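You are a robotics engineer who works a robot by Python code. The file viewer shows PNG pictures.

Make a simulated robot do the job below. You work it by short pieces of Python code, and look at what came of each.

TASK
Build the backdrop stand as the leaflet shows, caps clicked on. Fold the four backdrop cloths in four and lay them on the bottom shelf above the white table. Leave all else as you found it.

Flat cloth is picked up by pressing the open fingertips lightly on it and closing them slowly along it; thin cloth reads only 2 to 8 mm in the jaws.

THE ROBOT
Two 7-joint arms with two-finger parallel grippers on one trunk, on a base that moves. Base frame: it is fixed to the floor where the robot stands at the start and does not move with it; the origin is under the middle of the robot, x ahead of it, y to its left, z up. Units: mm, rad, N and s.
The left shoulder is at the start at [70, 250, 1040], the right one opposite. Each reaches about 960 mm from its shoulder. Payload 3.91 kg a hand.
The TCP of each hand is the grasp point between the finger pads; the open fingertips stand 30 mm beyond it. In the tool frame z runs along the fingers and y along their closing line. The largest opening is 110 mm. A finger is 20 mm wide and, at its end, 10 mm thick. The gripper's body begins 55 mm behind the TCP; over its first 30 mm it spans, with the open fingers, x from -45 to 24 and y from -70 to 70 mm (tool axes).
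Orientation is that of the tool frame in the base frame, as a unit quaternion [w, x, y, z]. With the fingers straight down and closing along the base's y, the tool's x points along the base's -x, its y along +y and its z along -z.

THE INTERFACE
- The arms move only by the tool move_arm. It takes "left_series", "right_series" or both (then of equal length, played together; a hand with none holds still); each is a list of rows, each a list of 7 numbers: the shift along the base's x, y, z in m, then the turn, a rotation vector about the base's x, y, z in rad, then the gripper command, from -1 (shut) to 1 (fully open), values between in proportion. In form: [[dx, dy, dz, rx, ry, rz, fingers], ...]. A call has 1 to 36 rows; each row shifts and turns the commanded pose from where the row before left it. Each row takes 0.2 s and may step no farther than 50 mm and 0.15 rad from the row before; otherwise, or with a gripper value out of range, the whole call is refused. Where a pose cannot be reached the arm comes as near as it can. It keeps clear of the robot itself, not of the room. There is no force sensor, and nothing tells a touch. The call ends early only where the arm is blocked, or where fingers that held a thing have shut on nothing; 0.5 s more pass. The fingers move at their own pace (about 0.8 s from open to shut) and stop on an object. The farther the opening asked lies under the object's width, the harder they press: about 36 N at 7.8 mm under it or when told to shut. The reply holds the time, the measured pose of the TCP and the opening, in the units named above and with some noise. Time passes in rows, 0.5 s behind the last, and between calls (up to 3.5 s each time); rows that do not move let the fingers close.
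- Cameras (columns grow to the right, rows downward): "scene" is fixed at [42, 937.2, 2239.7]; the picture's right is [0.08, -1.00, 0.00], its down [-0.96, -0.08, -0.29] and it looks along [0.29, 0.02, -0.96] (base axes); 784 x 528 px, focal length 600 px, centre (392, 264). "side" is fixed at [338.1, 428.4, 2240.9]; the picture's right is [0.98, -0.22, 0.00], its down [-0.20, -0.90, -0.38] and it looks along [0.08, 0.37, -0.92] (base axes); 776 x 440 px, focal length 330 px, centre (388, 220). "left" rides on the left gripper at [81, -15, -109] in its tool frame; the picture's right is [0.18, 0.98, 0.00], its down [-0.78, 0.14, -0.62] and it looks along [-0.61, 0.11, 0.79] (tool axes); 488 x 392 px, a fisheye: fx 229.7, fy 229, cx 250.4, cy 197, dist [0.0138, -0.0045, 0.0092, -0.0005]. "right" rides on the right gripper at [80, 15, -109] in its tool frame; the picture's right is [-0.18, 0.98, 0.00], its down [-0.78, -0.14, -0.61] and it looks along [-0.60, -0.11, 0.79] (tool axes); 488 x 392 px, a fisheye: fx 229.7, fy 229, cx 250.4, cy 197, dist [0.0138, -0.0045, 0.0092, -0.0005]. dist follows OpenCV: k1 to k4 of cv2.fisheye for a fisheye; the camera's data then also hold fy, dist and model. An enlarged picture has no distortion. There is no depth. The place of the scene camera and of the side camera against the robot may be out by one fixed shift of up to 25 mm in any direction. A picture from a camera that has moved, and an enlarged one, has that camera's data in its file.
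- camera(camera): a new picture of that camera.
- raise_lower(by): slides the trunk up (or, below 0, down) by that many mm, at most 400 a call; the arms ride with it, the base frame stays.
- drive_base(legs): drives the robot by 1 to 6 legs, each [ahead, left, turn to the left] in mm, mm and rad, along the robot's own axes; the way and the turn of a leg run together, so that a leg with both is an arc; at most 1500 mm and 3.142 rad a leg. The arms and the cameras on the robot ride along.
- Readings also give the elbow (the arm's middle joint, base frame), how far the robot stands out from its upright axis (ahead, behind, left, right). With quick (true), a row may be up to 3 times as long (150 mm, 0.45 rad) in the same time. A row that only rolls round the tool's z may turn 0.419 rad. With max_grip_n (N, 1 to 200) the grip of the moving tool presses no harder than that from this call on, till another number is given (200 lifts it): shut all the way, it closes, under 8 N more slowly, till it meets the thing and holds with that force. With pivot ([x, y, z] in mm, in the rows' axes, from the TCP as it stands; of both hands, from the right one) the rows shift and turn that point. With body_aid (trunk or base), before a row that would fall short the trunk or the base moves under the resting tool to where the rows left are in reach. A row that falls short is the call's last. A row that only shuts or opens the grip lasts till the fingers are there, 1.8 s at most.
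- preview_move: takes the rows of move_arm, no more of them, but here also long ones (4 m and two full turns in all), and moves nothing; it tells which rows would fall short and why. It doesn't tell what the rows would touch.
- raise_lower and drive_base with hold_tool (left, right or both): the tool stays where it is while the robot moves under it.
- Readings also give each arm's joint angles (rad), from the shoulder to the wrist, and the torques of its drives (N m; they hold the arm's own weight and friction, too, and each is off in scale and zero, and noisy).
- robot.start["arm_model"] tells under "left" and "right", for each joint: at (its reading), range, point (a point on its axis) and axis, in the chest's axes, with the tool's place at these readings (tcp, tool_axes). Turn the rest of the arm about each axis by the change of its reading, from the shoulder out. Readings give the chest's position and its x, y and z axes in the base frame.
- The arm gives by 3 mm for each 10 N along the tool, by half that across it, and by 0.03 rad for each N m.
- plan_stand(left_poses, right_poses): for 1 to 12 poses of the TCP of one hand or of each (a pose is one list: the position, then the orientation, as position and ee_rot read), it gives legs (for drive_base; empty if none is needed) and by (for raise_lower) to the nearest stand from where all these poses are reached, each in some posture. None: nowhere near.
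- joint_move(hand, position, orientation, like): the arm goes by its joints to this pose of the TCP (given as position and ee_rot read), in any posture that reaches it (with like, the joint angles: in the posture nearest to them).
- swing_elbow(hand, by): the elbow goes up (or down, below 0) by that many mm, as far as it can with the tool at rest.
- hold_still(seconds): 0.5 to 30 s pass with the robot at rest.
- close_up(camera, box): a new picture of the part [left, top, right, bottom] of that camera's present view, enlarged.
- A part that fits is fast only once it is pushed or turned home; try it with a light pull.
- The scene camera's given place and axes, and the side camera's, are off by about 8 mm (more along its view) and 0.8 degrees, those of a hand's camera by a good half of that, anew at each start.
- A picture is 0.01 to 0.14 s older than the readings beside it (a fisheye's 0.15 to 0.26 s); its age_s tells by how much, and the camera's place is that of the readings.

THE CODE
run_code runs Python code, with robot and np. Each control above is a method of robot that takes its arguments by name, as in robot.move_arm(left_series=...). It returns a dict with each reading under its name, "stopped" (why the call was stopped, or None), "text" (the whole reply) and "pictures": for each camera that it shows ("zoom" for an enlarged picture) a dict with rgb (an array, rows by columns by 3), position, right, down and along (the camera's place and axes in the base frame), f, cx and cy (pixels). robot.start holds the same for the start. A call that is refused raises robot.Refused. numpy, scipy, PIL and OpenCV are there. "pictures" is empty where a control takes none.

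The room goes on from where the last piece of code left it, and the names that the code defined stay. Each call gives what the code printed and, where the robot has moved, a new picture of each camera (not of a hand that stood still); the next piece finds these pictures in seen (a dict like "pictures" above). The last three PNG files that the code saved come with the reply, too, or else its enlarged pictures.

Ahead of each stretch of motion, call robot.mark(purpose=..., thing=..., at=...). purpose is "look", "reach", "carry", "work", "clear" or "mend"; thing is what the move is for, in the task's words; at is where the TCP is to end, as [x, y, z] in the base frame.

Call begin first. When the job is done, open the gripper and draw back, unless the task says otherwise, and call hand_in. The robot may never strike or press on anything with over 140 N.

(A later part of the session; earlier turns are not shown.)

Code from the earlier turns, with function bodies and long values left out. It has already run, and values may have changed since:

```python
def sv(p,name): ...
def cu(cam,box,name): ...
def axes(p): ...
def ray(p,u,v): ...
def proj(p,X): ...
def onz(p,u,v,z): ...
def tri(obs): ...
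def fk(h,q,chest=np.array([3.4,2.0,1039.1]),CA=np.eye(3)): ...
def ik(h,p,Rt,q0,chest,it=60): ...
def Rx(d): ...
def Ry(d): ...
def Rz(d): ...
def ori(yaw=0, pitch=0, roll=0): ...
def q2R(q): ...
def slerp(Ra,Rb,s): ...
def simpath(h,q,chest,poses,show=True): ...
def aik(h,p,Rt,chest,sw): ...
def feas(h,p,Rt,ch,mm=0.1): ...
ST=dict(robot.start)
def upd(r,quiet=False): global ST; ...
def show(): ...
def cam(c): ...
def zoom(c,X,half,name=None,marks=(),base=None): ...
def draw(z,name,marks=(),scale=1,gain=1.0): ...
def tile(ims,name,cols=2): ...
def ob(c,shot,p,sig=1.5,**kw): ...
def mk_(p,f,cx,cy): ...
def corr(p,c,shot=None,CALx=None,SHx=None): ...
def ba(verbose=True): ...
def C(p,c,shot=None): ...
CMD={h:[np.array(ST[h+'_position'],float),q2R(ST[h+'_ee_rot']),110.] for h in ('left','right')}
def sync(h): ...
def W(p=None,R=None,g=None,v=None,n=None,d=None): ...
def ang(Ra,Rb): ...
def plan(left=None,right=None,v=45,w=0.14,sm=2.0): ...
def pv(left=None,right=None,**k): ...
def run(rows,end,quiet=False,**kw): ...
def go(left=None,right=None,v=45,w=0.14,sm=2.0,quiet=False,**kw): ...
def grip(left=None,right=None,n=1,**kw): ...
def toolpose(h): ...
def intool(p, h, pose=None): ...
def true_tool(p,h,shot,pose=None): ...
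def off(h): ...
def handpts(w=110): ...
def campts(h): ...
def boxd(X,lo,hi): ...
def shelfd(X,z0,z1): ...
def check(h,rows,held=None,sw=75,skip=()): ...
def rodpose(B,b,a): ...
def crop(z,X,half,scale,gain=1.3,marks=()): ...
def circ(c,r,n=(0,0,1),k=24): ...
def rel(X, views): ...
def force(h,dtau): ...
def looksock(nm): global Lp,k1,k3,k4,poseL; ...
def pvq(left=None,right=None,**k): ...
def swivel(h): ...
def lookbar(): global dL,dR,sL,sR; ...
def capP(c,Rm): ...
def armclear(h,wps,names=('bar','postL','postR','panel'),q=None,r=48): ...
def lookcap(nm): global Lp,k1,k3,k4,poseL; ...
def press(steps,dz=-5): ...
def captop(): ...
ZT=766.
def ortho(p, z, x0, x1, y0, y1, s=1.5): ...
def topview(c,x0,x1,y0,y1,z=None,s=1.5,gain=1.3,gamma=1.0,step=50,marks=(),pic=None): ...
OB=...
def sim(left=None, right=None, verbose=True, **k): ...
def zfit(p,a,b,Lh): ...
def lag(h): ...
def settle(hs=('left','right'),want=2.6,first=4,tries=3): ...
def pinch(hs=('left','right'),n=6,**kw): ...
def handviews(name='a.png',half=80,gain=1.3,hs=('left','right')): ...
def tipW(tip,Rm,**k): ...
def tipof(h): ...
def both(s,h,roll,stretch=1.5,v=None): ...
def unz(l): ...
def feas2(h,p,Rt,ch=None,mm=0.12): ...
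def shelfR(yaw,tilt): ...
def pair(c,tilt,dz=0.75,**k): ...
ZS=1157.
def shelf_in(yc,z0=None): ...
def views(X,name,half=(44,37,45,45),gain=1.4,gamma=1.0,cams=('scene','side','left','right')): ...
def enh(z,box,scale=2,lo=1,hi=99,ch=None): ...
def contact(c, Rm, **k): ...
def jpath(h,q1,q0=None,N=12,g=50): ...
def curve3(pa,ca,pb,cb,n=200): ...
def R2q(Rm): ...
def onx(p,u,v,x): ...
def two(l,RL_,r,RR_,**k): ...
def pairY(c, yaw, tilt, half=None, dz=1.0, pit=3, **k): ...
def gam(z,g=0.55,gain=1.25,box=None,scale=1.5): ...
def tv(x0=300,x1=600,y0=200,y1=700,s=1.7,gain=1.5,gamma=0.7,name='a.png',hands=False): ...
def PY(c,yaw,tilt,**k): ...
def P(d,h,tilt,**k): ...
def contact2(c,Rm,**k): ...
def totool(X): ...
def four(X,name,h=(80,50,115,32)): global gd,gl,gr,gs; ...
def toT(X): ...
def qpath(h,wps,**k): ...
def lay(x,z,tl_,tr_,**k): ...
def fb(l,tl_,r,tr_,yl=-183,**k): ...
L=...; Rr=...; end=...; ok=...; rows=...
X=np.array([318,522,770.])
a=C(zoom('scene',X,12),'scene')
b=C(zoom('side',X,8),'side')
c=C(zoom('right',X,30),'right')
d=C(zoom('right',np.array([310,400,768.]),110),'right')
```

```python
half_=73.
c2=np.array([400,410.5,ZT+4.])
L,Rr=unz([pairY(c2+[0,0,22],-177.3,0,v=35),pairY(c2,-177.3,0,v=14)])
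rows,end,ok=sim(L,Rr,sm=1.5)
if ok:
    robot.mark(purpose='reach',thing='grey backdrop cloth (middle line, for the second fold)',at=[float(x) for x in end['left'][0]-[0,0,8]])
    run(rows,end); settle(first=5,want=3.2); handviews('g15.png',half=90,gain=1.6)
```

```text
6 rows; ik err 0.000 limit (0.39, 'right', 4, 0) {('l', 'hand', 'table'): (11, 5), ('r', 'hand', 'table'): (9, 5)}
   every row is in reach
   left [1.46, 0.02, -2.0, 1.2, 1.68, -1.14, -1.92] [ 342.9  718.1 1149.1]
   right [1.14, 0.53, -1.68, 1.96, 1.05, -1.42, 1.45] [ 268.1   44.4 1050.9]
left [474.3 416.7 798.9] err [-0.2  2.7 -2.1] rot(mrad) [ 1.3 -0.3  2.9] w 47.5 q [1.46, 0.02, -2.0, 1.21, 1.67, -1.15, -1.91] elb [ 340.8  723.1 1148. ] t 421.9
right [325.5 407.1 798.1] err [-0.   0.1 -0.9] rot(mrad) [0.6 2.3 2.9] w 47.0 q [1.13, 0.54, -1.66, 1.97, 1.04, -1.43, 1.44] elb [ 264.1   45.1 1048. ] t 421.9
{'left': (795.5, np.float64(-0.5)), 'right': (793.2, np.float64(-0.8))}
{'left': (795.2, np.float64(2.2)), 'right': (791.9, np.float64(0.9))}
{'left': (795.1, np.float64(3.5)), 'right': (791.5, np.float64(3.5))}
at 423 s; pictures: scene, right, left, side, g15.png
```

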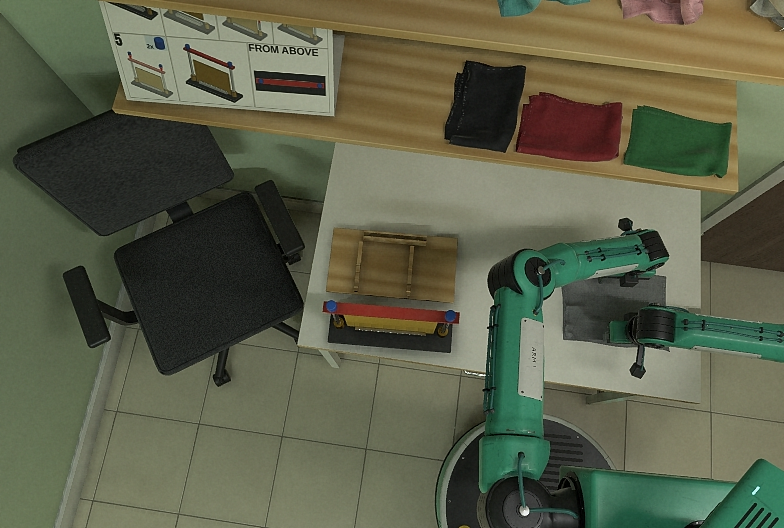

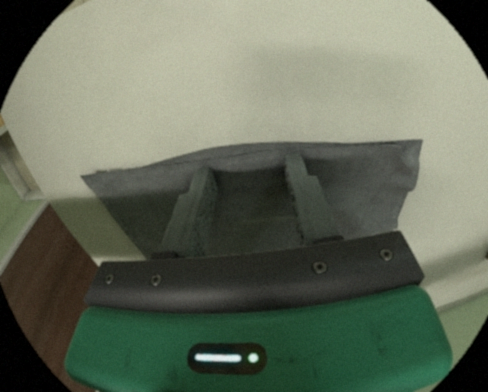

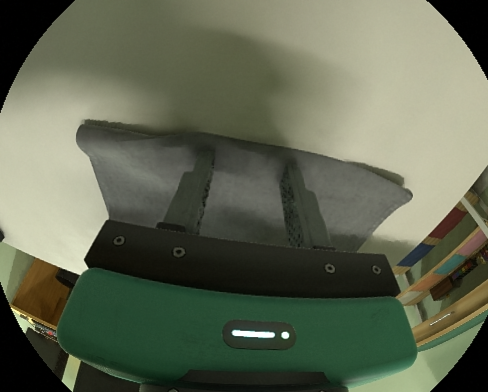

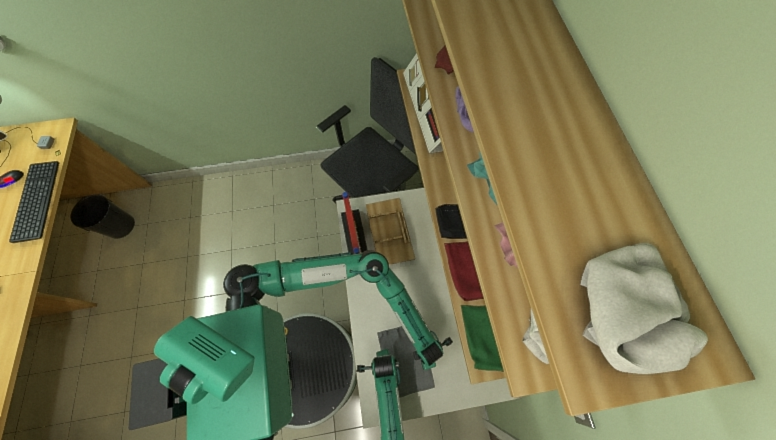

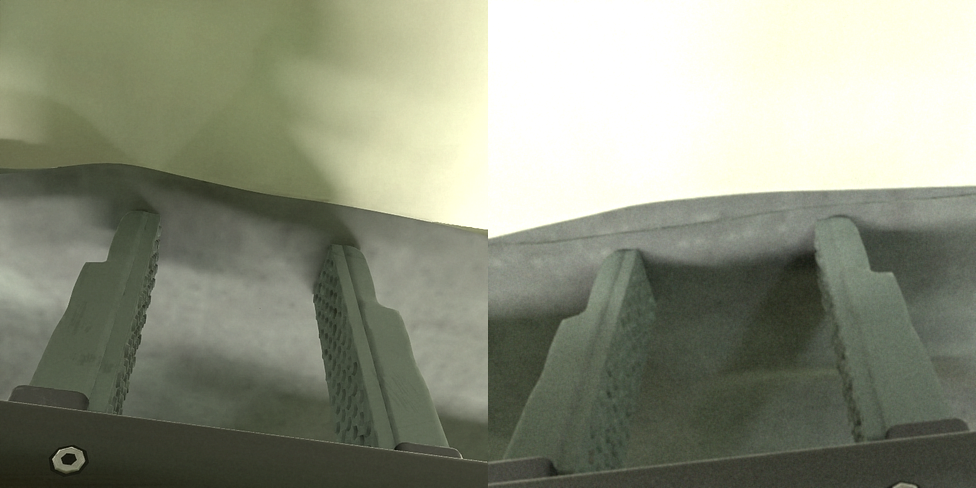

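```python
pinch(); handviews('g16.png',half=90,gain=1.6)
```

```text
left [474.5 416.6 795.1] err [0.  2.6 3.5] rot(mrad) [-4.4 -6.4  7. ] w 8.4 q [1.46, 0.02, -2.01, 1.21, 1.67, -1.13, -1.91] elb [ 341.   722.  1146.9] t 426.3
right [325.4 407.6 791.4] err [-0.1  0.6  3.4] rot(mrad) [4.6 2.4 3. ] w 4.3 q [1.13, 0.54, -1.68, 1.96, 1.03, -1.41, 1.44] elb [ 263.1   45.  1047. ] t 426.3
at 426 s; pictures: scene, right, left, side, g16.png
```

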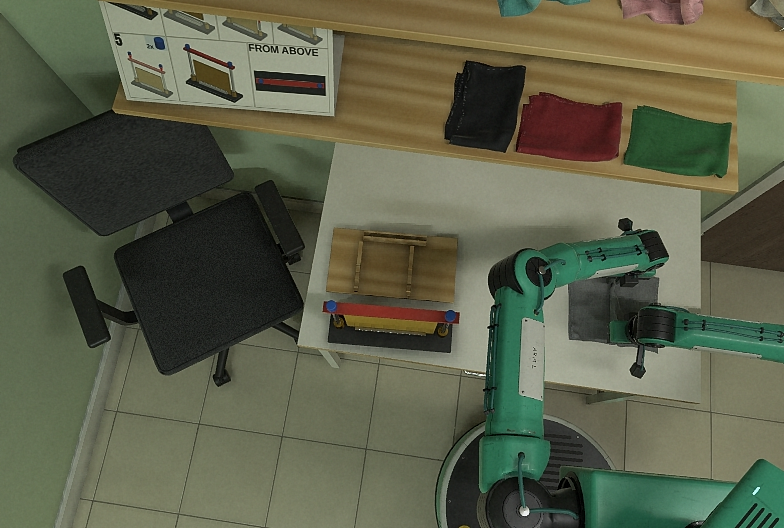

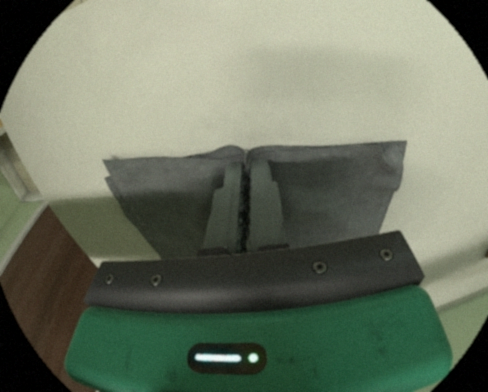

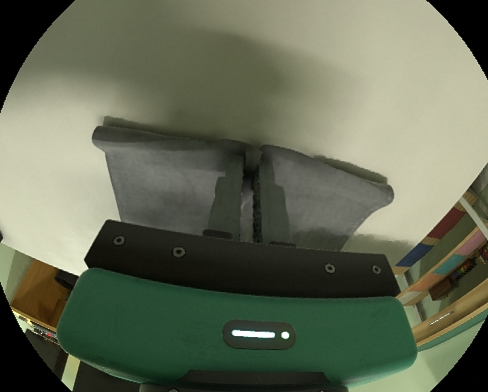

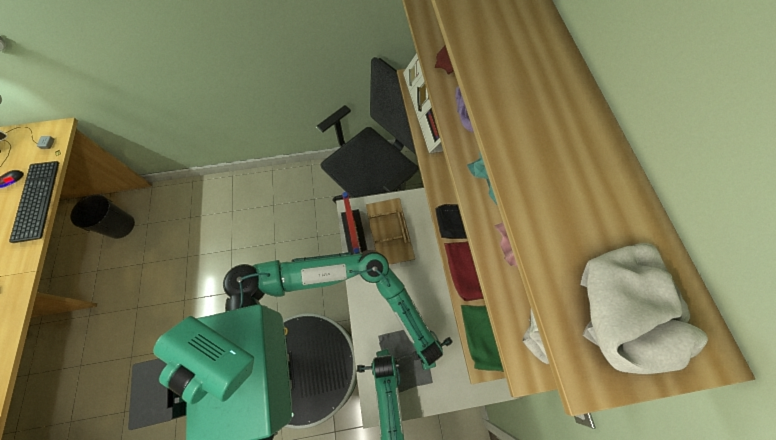

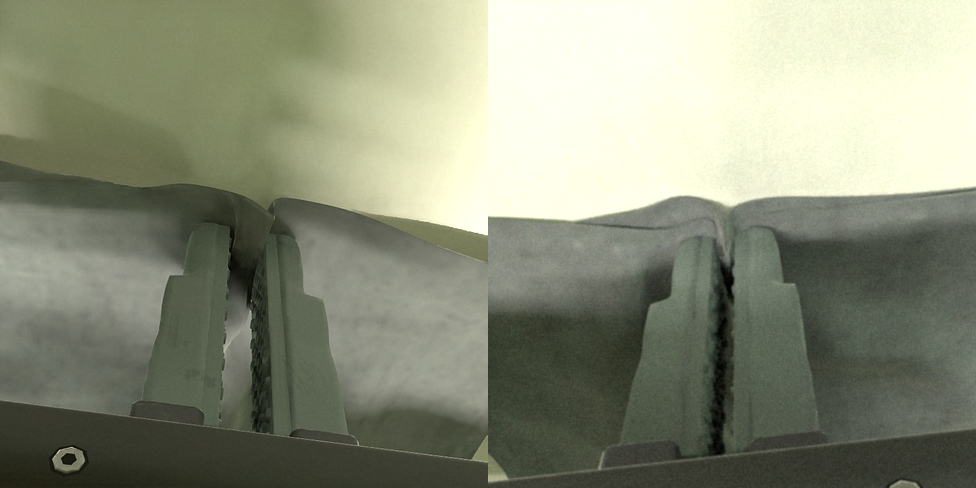

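```python
L,Rr=unz([pairY([400,410.5,ZT+60],-177.3,0,v=22),pairY([398,412,ZT+150],-177.3,0,v=28),pairY([392,440,ZT+185],-135,0),pairY([390,480,ZT+220],-93.3,6)])
rows,end,ok=sim(L,Rr)
if ok:
    robot.mark(purpose='work',thing='grey backdrop cloth (second fold)',at=[float(x) for x in end['left'][0]])
    run(rows,end); v_=views(np.array([390,480,ZT+160.]),'g17.png',half=(50,35,110,110),gain=1.4)
```

```text
19 rows; ik err 0.000 limit (0.4, 'right', 6, 7) {('l', 'hand', 'table'): (7, 0), ('r', 'hand', 'table'): (4, 0), ('l', 'hand', 'shelf1'): (30, 6), ('l', 'arm', 'shelf1'): (33, 6)}
   every row is in reach
   left [1.96, 0.49, -2.02, 1.98, 1.71, -1.13, -0.23] [ 281.8  901.6 1333.1]
   right [1.51, 0.56, -1.49, 2.0, 1.44, -1.57, -0.08] [ 293.1   33.7 1180.9]
left [ 391.3  557.8 1015.8] err [ 0.1  3.2 -1. ] rot(mrad) [ 0.2  2.6 -0.7] w 8.0 q [1.98, 0.49, -2.03, 1.99, 1.72, -1.13, -0.22] elb [ 279.1  905.1 1335.1] t 431.1
right [ 382.3  405.6 1014. ] err [-0.3 -0.1 -0.8] rot(mrad) [-3.9 -4.  -3.6] w 4.0 q [1.51, 0.57, -1.49, 2.02, 1.44, -1.58, -0.07] elb [ 291.    33.1 1179.9] t 431.1
at 431 s; pictures: scene, right, left, side, g17.png
```

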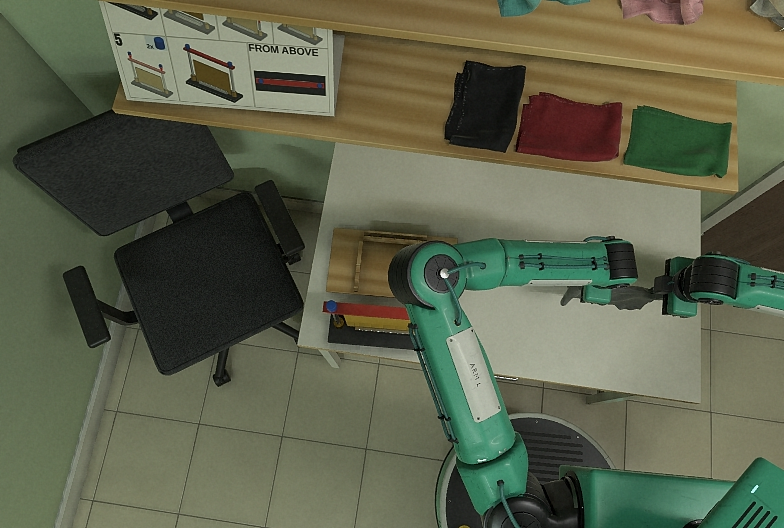

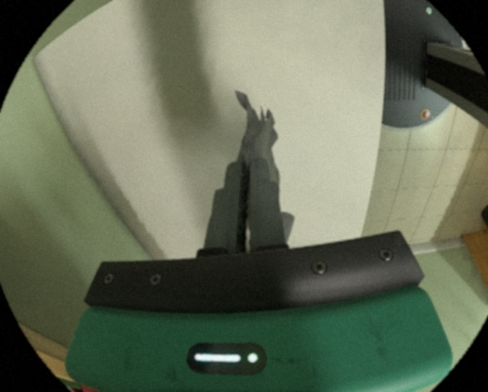

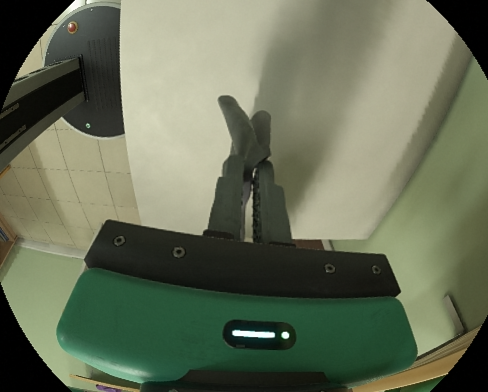

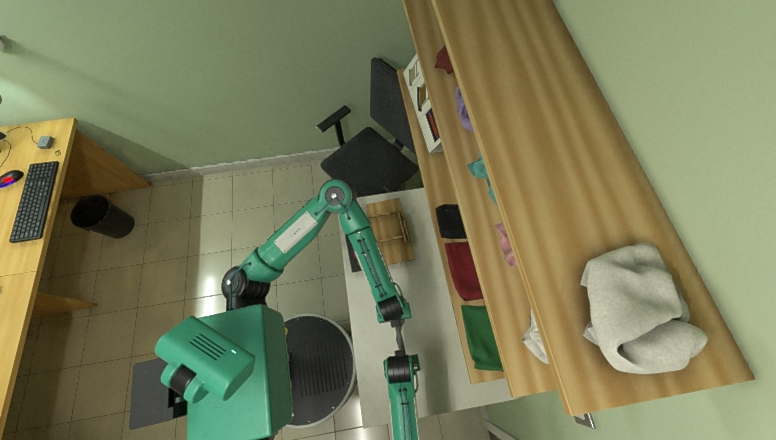

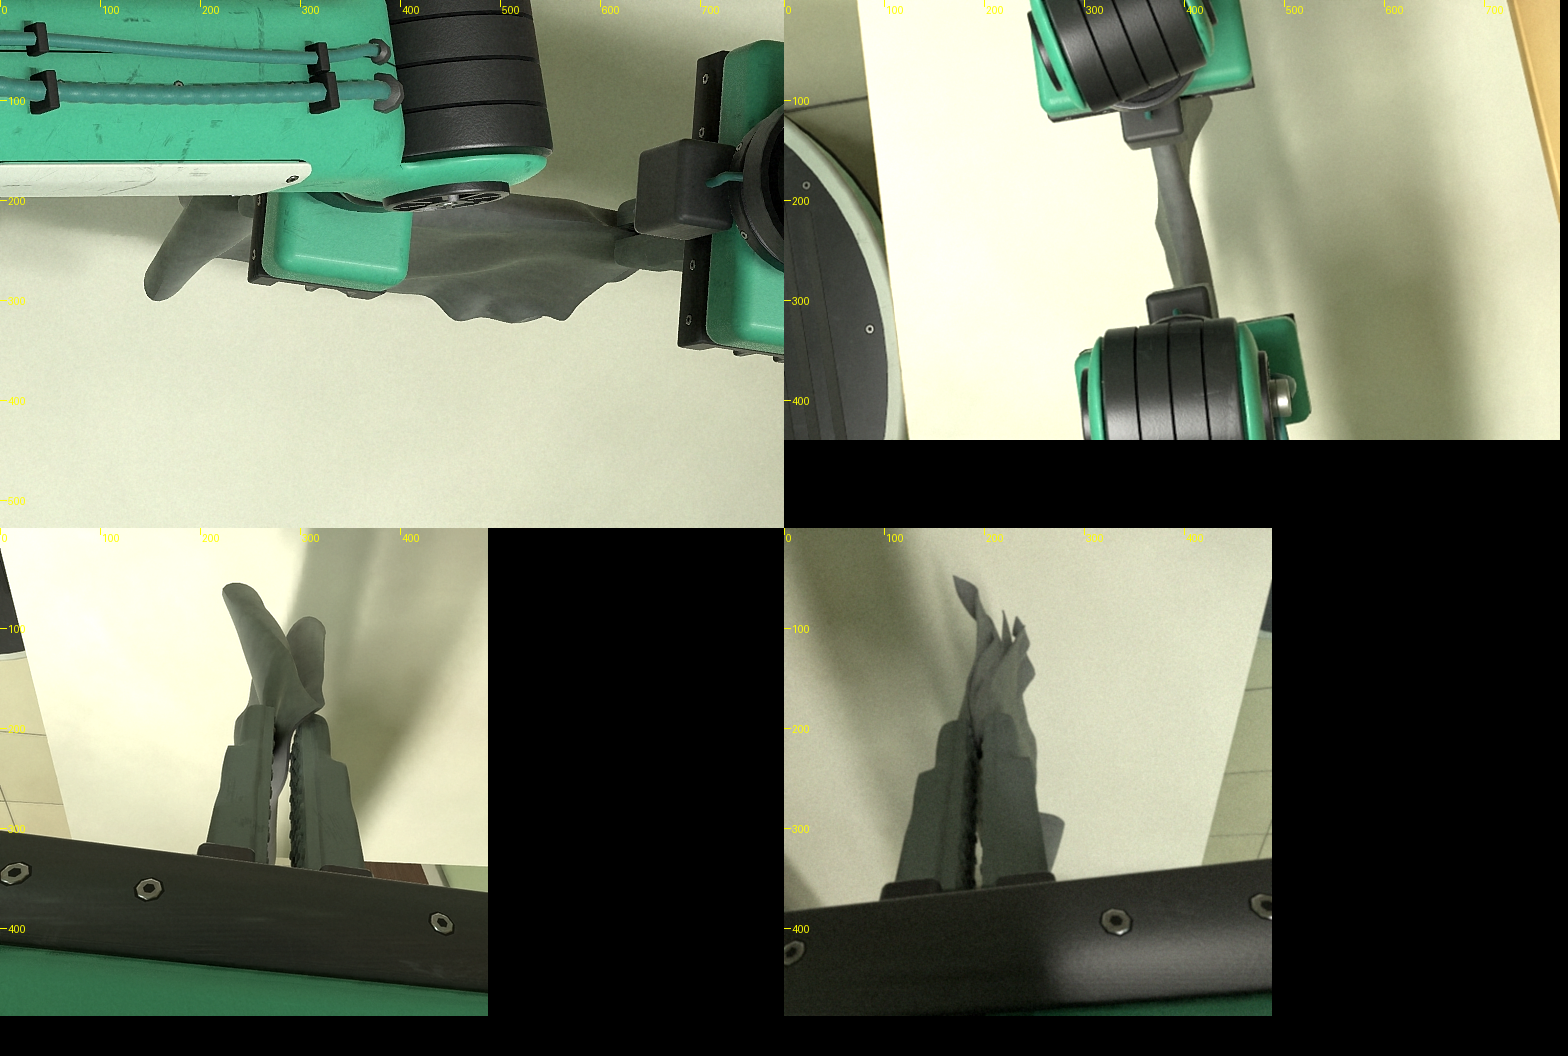

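```python
print({k:(np.round(v[0]).tolist(),np.round(v[1]).tolist()) for k,v in OB.items()})
L,Rr=unz([pairY([405,535,1080],-93.3,26),pairY([455,590,1262],-93.3,60)])
rows,end,ok=sim(L,Rr)
```

```text
{'panel': ([293, 856, 780], [300, 1066, 921]), 'base': ([250, 811, 765], [341, 1112, 781]), 'postR': ([285, 825, 780], [308, 848, 1000]), 'postL': ([285, 1075, 780], [308, 1098, 1000]), 'bar': ([284, 816, 966], [309, 1107, 980]), 'tray': ([378, 810, 764], [550, 1130, 798]), 'table': ([190, 160, 700], [850, 1185, 760]), 'leaf0': ([648.0, 1107.0, 1157.0], [850, 1560, 1177]), 'leaf1': ([660.0, 1107.0, 1177.0], [850, 1560, 1197]), 'leaf2': ([671.0, 1107.0, 1197.0], [850, 1560, 1217]), 'leaf3': ([683.0, 1107.0, 1217.0], [850, 1560, 1237]), 'leaf4': ([694.0, 1107.0, 1237.0], [850, 1560, 1257]), 'leaf5': ([706.0, 1107.0, 1257.0], [850, 1560, 1277]), 'leaf6': ([718.0, 1107.0, 1277.0], [850, 1560, 1297]), 'leaf7': ([729.0, 1107.0, 1297.0], [850, 1560, 1317]), 'leaf8': ([741.0, 1107.0, 1317.0], [850, 1560, 1337]), 'leaf9': ([752.0, 1107.0, 1337.0], [850, 1560, 1357]), 'leaf10': ([764.0, 1107.0, 1357.0], [850, 1560, 1377]), 'leaf11': ([776.0, 1107.0, 1377.0], [850, 1560, 1397]), 'leaf12': ([787.0, 1107.0, 1397.0], [850, 1560, 1417])}
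9 rows; ik err 0.000 limit (0.26, 'left', 4, 6) {}
   every row is in reach
   left [2.42, 0.88, -1.99, 2.25, 1.11, -1.12, -0.12] [ 128.9 1027.  1397.8]
   right [1.96, 0.25, -1.47, 1.97, 0.95, -1.74, 0.09] [ 307.5  149.7 1351.9]
at 431 s; pictures: scene, side
```

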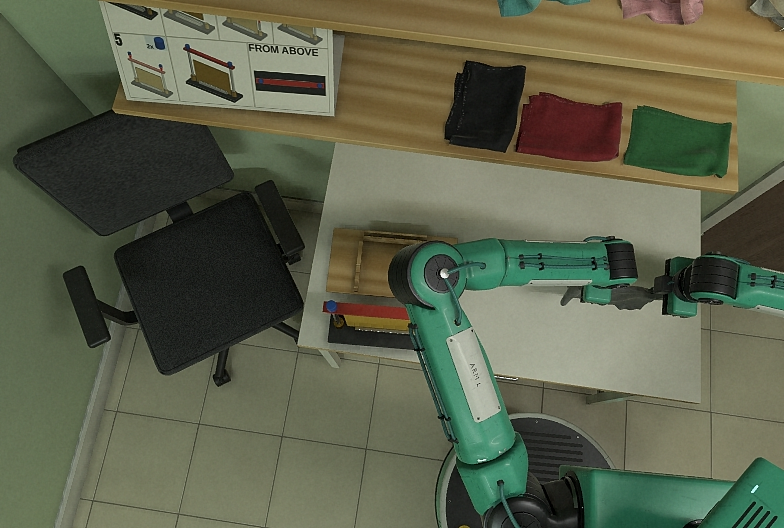

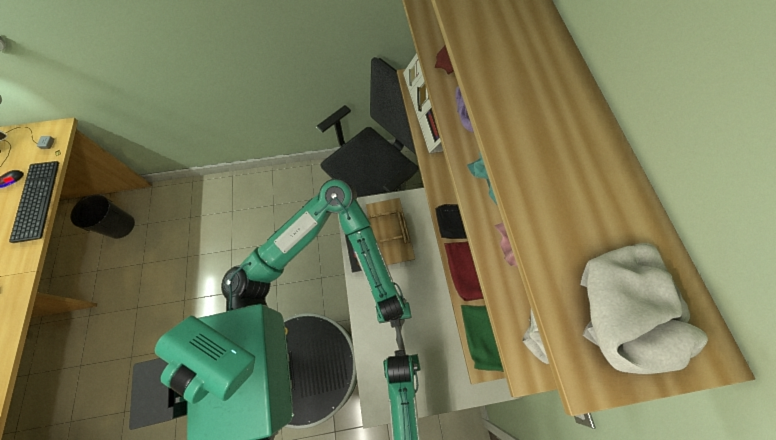

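```python
yc=992; fx=shelf_in(yc)
def P(d,h,tilt,dy=0,**k): return pairY(fx(d)+[0,-dy,ZS+h],-93.3,tilt,pit=3,**k)
for dy in (400,450):
    seq=[pairY([405,(480+yc-dy)/2,1080],-93.3,26),pairY([460,yc+10-dy,1270],-93.3,60)]+[P(d,h,t,dy) for d,h,t in ((-40,146,70),(188,138,70),(200,104,72),(145,86,72),(98,72,70),(64,42,66),(40,18,62),(2,23,62),(-60,30,58))]
    L,Rr=unz(seq); print(dy); rows,end,ok=sim(L,Rr)
im=topview('scene',560,860,690,1180,z=ZS+6,s=2,gain=1.3,gamma=0.8); im.save('g18.png')
```

```text
400
24 rows; ik err 0.000 limit (0.28, 'right', 6, 6) {('l', 'hand', 'shelf1'): (17, 20), ('r', 'hand', 'shelf1'): (15, 20)}
   every row is in reach
   left [2.21, 0.84, -2.05, 2.09, 0.93, -0.99, -0.13] [ 175.  1016.2 1362.2]
   right [1.82, 0.23, -1.57, 1.81, 0.81, -1.57, 0.04] [ 327.5  157.9 1297.4]
450
24 rows; ik err 0.000 limit (0.28, 'right', 6, 6) {('l', 'hand', 'shelf1'): (17, 20), ('r', 'hand', 'shelf1'): (15, 20)}
   every row is in reach
   left [2.21, 0.71, -2.04, 2.07, 0.93, -1.03, -0.02] [ 204.   976.5 1382.8]
   right [1.8, 0.36, -1.55, 1.9, 0.8, -1.57, -0.0] [ 317.4  108.7 1287.1]
at 431 s; pictures: scene, side, g18.png
```

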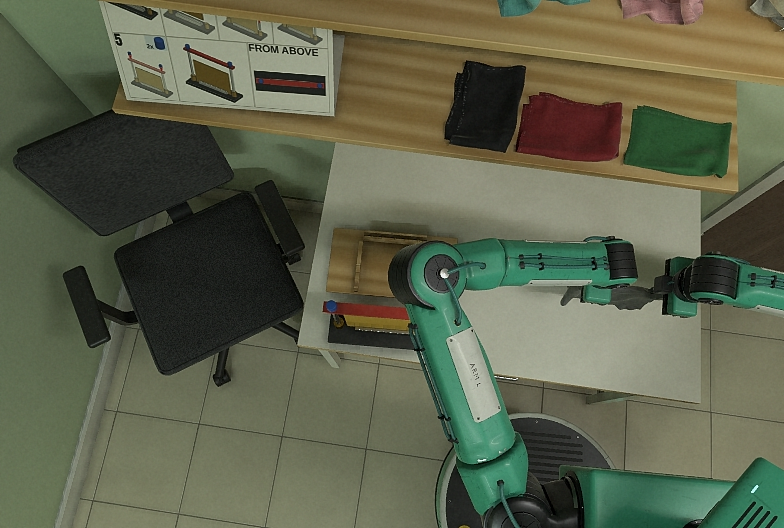

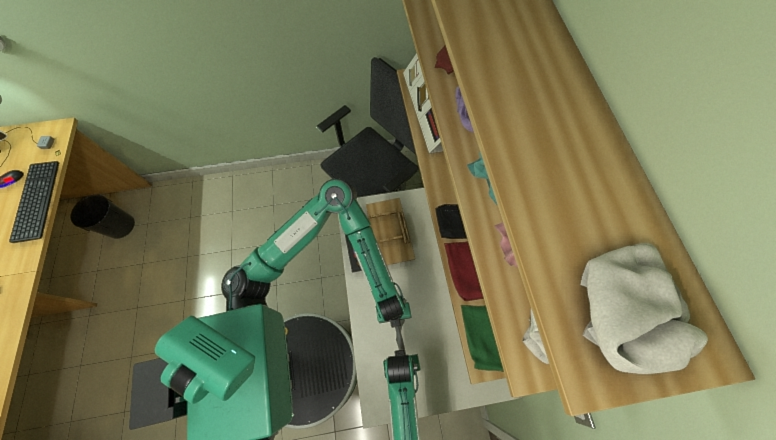

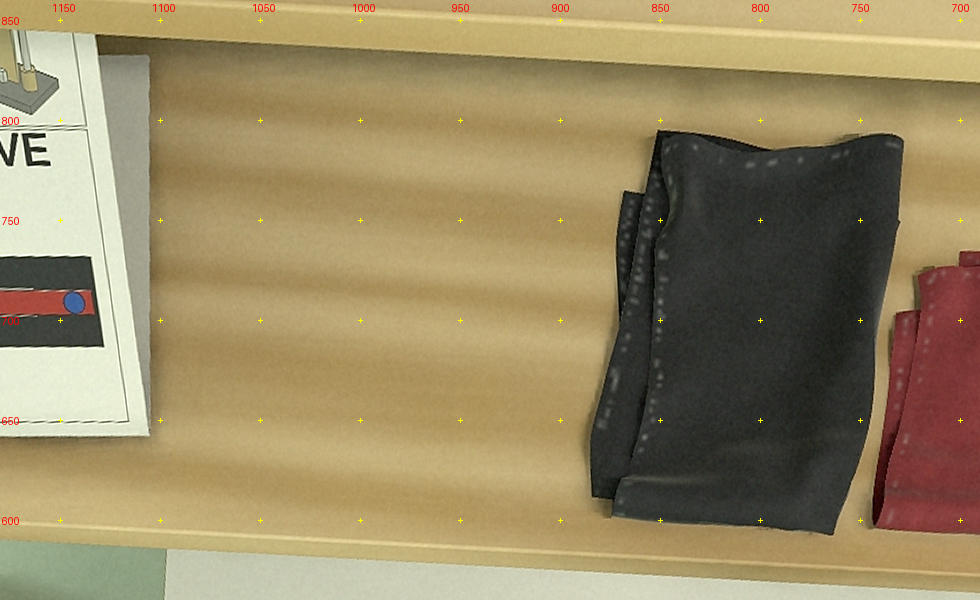

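```python
yc=994; fx=shelf_in(yc)
L,Rr=unz([pairY([405,537,1080],-93.3,26),pairY([465,yc+12-400,1280],-93.3,62)])
rows,end,ok=sim(L,Rr,v=38)
if ok:
    robot.mark(purpose='carry',thing='folded grey backdrop cloth (to the bottom shelf)',at=[float(x) for x in P(40,18,62)[0]['p']])
    run(rows,end)
    print('elbows',ST['left_elbow'],ST['right_elbow'])
    if min(ST['left_elbow'][2],ST['right_elbow'][2])>1200:
        r=robot.drive_base(legs=[[0,400,0]]); upd(r); sync('left'); sync('right')
```

```text
11 rows; ik err 0.000 limit (0.28, 'right', 6, 8) {}
   every row is in reach
   left [2.43, 0.92, -1.98, 2.22, 1.1, -1.1, -0.18] [ 119.3 1037.1 1390.8]
   right [1.98, 0.21, -1.47, 1.91, 0.93, -1.72, 0.07] [ 306.6  165.1 1361.2]
left [ 442.9  685.  1293.9] err [ 0.   3.  -1.2] rot(mrad) [-2.2  1.4  0.2] w 3.1 q [2.43, 0.92, -1.97, 2.22, 1.1, -1.11, -0.18] elb [ 118.  1040.1 1388. ] t 435.0
right [ 434.4  532.9 1292.3] err [ 0.1 -0.2 -0.8] rot(mrad) [-1.3  3.  -2.7] w 3.7 q [1.99, 0.22, -1.47, 1.92, 0.94, -1.73, 0.07] elb [ 304.2  163.9 1361.9] t 435.0
elbows [118.0, 1040.1, 1388.0] [304.2, 163.9, 1361.9]
left [ 443.3 1081.  1294.3] w 3.1 q [2.43, 0.92, -1.97, 2.22, 1.1, -1.12, -0.18] elb [ 119.  1439.1 1389.1]
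right [ 435.   928.9 1292.7] w 3.7 q [1.99, 0.22, -1.47, 1.93, 0.94, -1.73, 0.07] elb [ 303.   562.2 1361.9]
t 437.7 base [-126.9, 886.6, -0.002] chest [-121.8, 881.5, 1200.0]
at 438 s; pictures: scene, right, left, side
```

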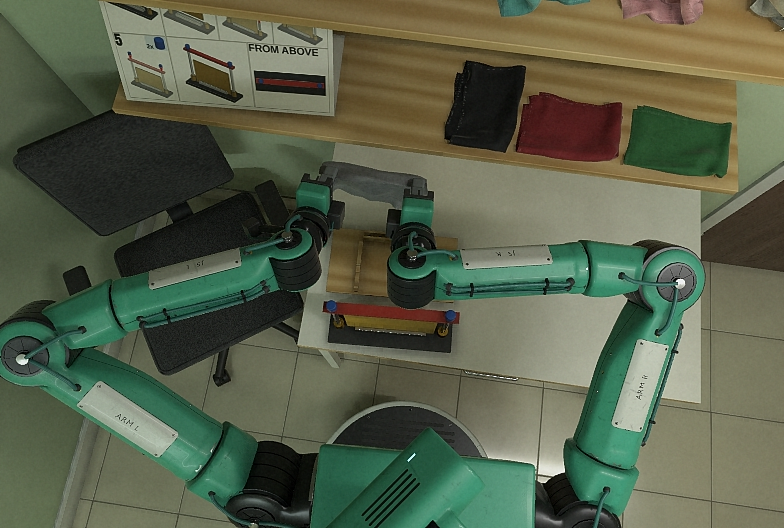

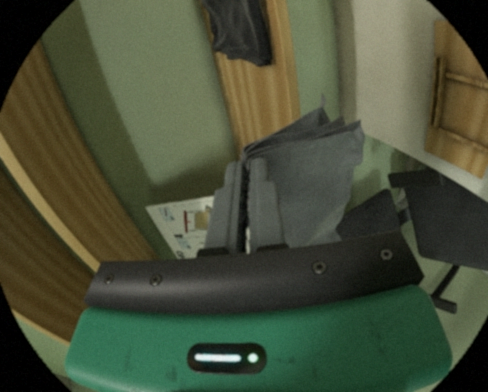

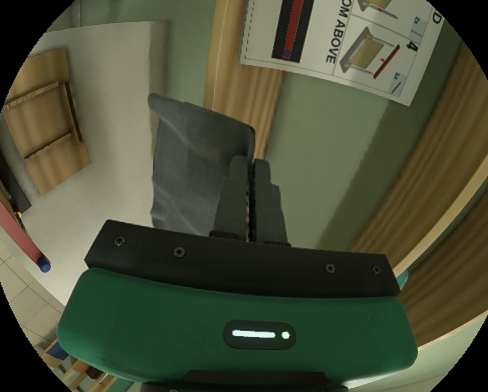

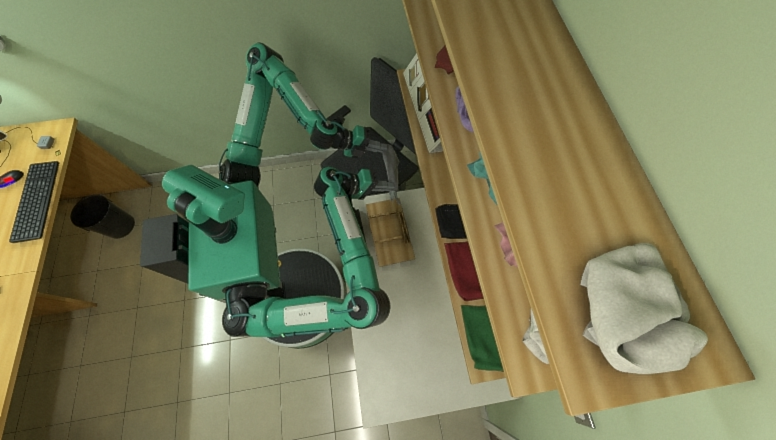

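```python
pl=C(cam('left'),'left'); pr=C(cam('right'),'right')
zl=C(zoom('left',tipof('left')+[0,0,-40],85),'left'); zr=C(zoom('right',tipof('right')+[0,0,-40],85),'right'); zs=C(zoom('scene',np.array([465,1003,1230.]),45),'scene'); zd=C(zoom('side',np.array([465,1003,1230.]),30),'side')
tile([enh(zl,[0,0,488,488],1.5),enh(zs,[50,0,750,528],1.3),enh(zr,[0,0,488,488],1.5),enh(zd,[50,0,750,440],1.3)],'g19.png')
for h in ('left','right'): print(h,tipof(h),proj(zs,tipof(h)),proj(zd,tipof(h)))
print(proj(zl,[[645,1106,1163],[600,1000,1157]]),proj(pl,[645,1106,1163]))
```

```text
left [ 469.6 1077.9 1280.2] [145.5 108.5] [378.9  23.2]
right [ 461.5  928.9 1278.6] [648.7 178.2] [433.1 302.7]
[[354.5  50.4]
 [289.6 249.1]] [242.5  66.7]
at 439 s; pictures: g19.png
```

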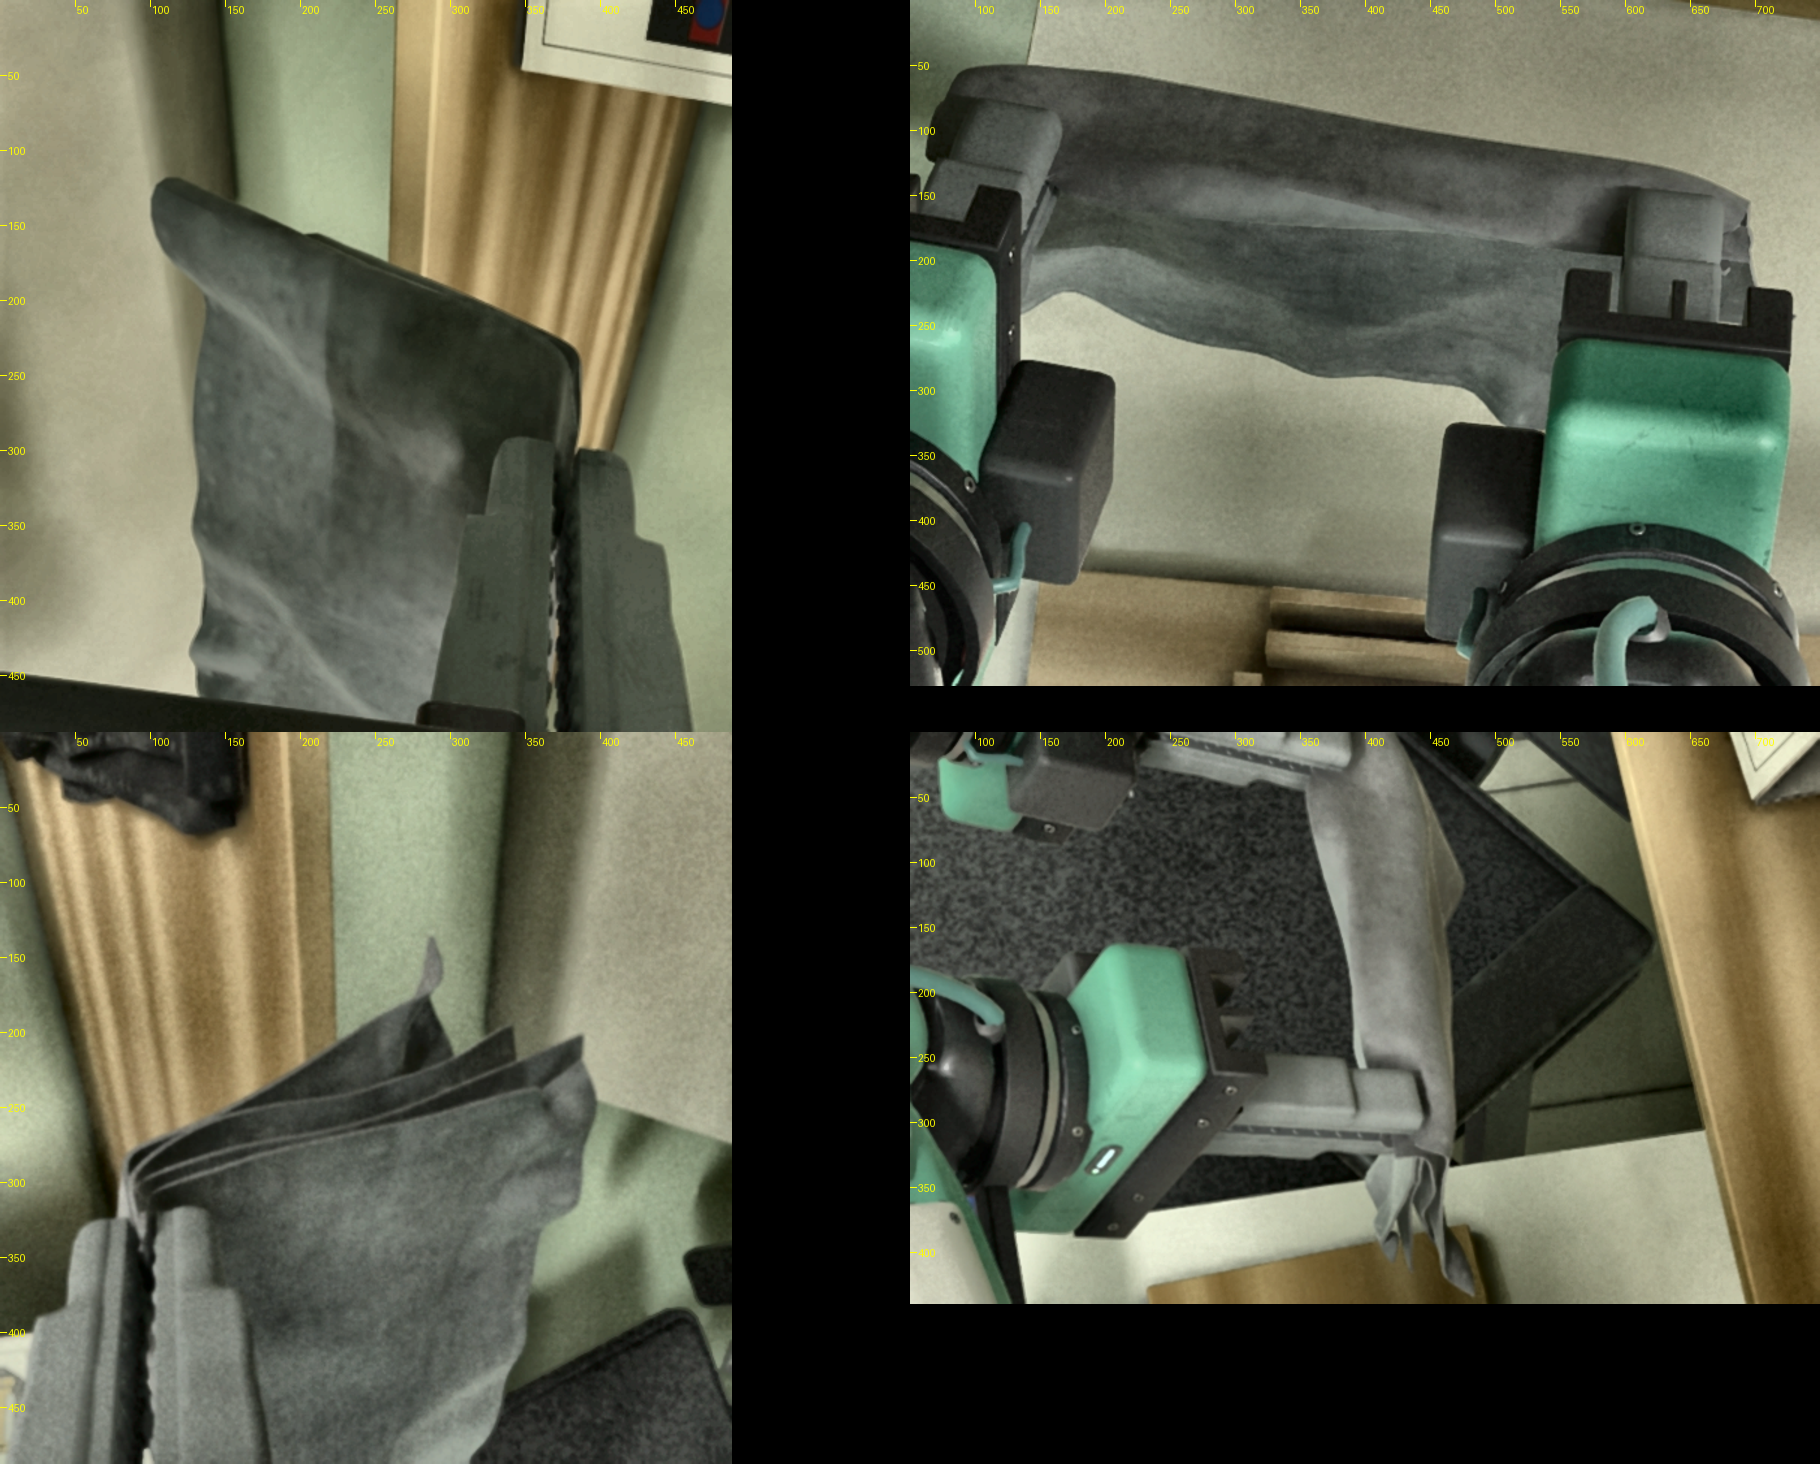

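```python
for a,b in (((288,138),(483,432)),((342,197),(433,413)),((389,203),(420,404))): print(tri([(zr,*a),(zd,*b)]))
print(onx(zl,110,122,440),onx(zl,110,122,460))
yc=991; fx=shelf_in(yc)
L,Rr=unz([P(-40,146,70),P(188,138,70,v=40),P(200,104,72,v=20),P(145,86,72,v=22),P(98,72,70,v=22),P(64,42,66,v=20),P(40,18,62,v=16)])
rows,end,ok=sim(L,Rr,sm=1.5)
print([np.round(w['p']+30*w['R'][:,2]) for w in L])
```

```text
(array([ 479.9,  898.2, 1196.3]), [1.0, 1.0])
(array([ 459.7,  915.1, 1192.4]), [0.8, 0.8])
(array([ 456.3,  925.2, 1175.9]), [4.1, 4.1])
[ 440.  1125.6 1214.6] [ 460.  1114.2 1189.2]
21 rows; ik err 0.000 limit (0.31, 'right', 6, 0) {('l', 'hand', 'leaf6'): (16, 10), ('l', 'hand', 'leaf7'): (17, 9), ('l', 'hand', 'leaf8'): (20, 10), ('l', 'hand', 'leaf3'): (14, 11), ('l', 'hand', 'leaf4'): (14, 9), ('l', 'hand', 'leaf5'): (15, 10), ('l', 'hand', 'leaf9'): (24, 10), ('l', 'hand', 'leaf2'): (13, 11), ('l', 'hand', 'leaf10'): (30, 9), ('l', 'hand', 'leaf1'): (16, 12), ('l', 'hand', 'leaf0'): (30, 13), ('l', 'hand', 'shelf1'): (10, 20), ('r', 'hand', 'shelf1'): (8, 20)}
   every row is in reach
   left [2.07, 0.72, -2.04, 1.81, 0.82, -0.85, -0.15] [ 223.3 1379.3 1344.5]
   right [1.77, 0.21, -1.63, 1.56, 0.7, -1.36, -0.07] [ 332.4  565.9 1279. ]
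[array([ 559., 1072., 1304.]), array([ 787., 1059., 1296.]), array([ 799., 1058., 1262.]), array([ 744., 1062., 1244.]), array([ 697., 1064., 1230.]), array([ 663., 1066., 1200.]), array([ 639., 1068., 1176.])]
at 439 s; pictures: scene, side
```

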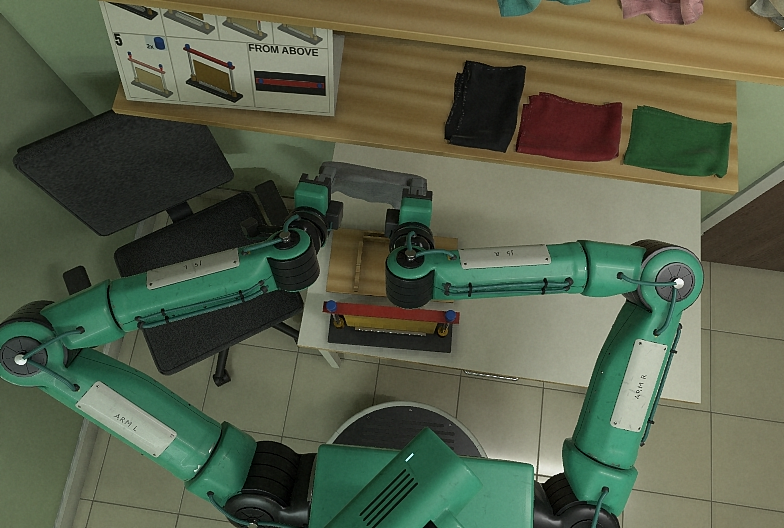

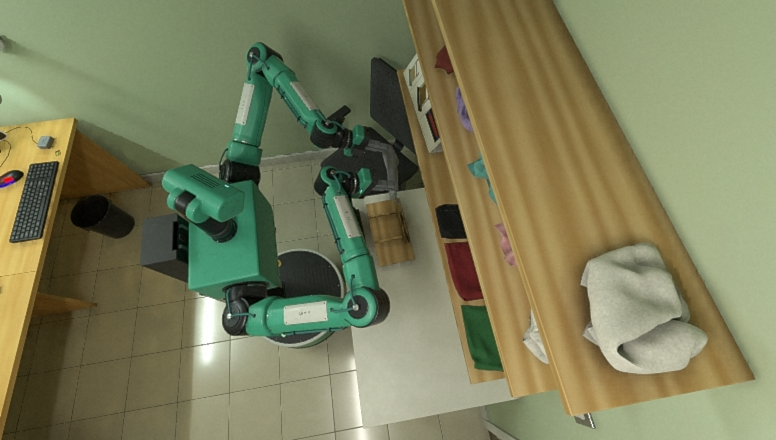

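```python
yc=986; fx=shelf_in(yc)
L,Rr=unz([P(-40,136,70),P(168,128,70,v=38),P(179,92,72,v=18),P(132,76,72,v=20),P(95,64,70,v=20),P(63,39,66,v=18),P(41,18,62,v=14)])
rows,end,ok=sim(L,Rr,sm=1.5)
if ok:
    robot.mark(purpose='carry',thing='folded grey backdrop cloth (onto the bottom shelf)',at=[float(x) for x in end['left'][0]])
    run(rows,end)
    tile([topview('scene',560,860,830,1180,z=ZS+6,s=2,gain=1.3,gamma=0.8),topview('side',560,860,830,1180,z=ZS+6,s=2,gain=1.2,gamma=0.8)],'g20.png')
```

```text
20 rows; ik err 0.000 limit (0.31, 'right', 6, 0) {('l', 'hand', 'leaf2'): (18, 10), ('l', 'hand', 'leaf3'): (19, 10), ('l', 'hand', 'leaf4'): (21, 9), ('l', 'hand', 'leaf5'): (23, 9), ('l', 'hand', 'leaf6'): (26, 9), ('l', 'hand', 'leaf1'): (19, 11), ('l', 'hand', 'leaf7'): (29, 9), ('l', 'hand', 'leaf8'): (34, 9), ('l', 'hand', 'leaf0'): (28, 11), ('r', 'hand', 'shelf1'): (8, 19), ('l', 'hand', 'shelf1'): (10, 19)}
   every row is in reach
   left [2.07, 0.71, -2.04, 1.8, 0.82, -0.85, -0.14] [ 226.  1375.5 1345.9]
   right [1.77, 0.22, -1.64, 1.57, 0.7, -1.36, -0.07] [ 331.6  561.2 1279.2]
left [ 612.6 1068.6 1189.3] err [-0.4  2.9 -0.8] rot(mrad) [-4.9  0.4  1.9] w 3.1 q [2.07, 0.72, -2.02, 1.82, 0.82, -0.87, -0.14] elb [ 224.2 1382.  1341.9] t 443.7
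right [ 604.2  919.4 1188.3] err [-0.2  2.6  0.2] rot(mrad) [-4.7  1.   0.2] w 3.7 q [1.78, 0.23, -1.62, 1.58, 0.7, -1.37, -0.08] elb [ 329.9  560.8 1280.2] t 443.7
at 444 s; pictures: scene, right, left, side, g20.png
```

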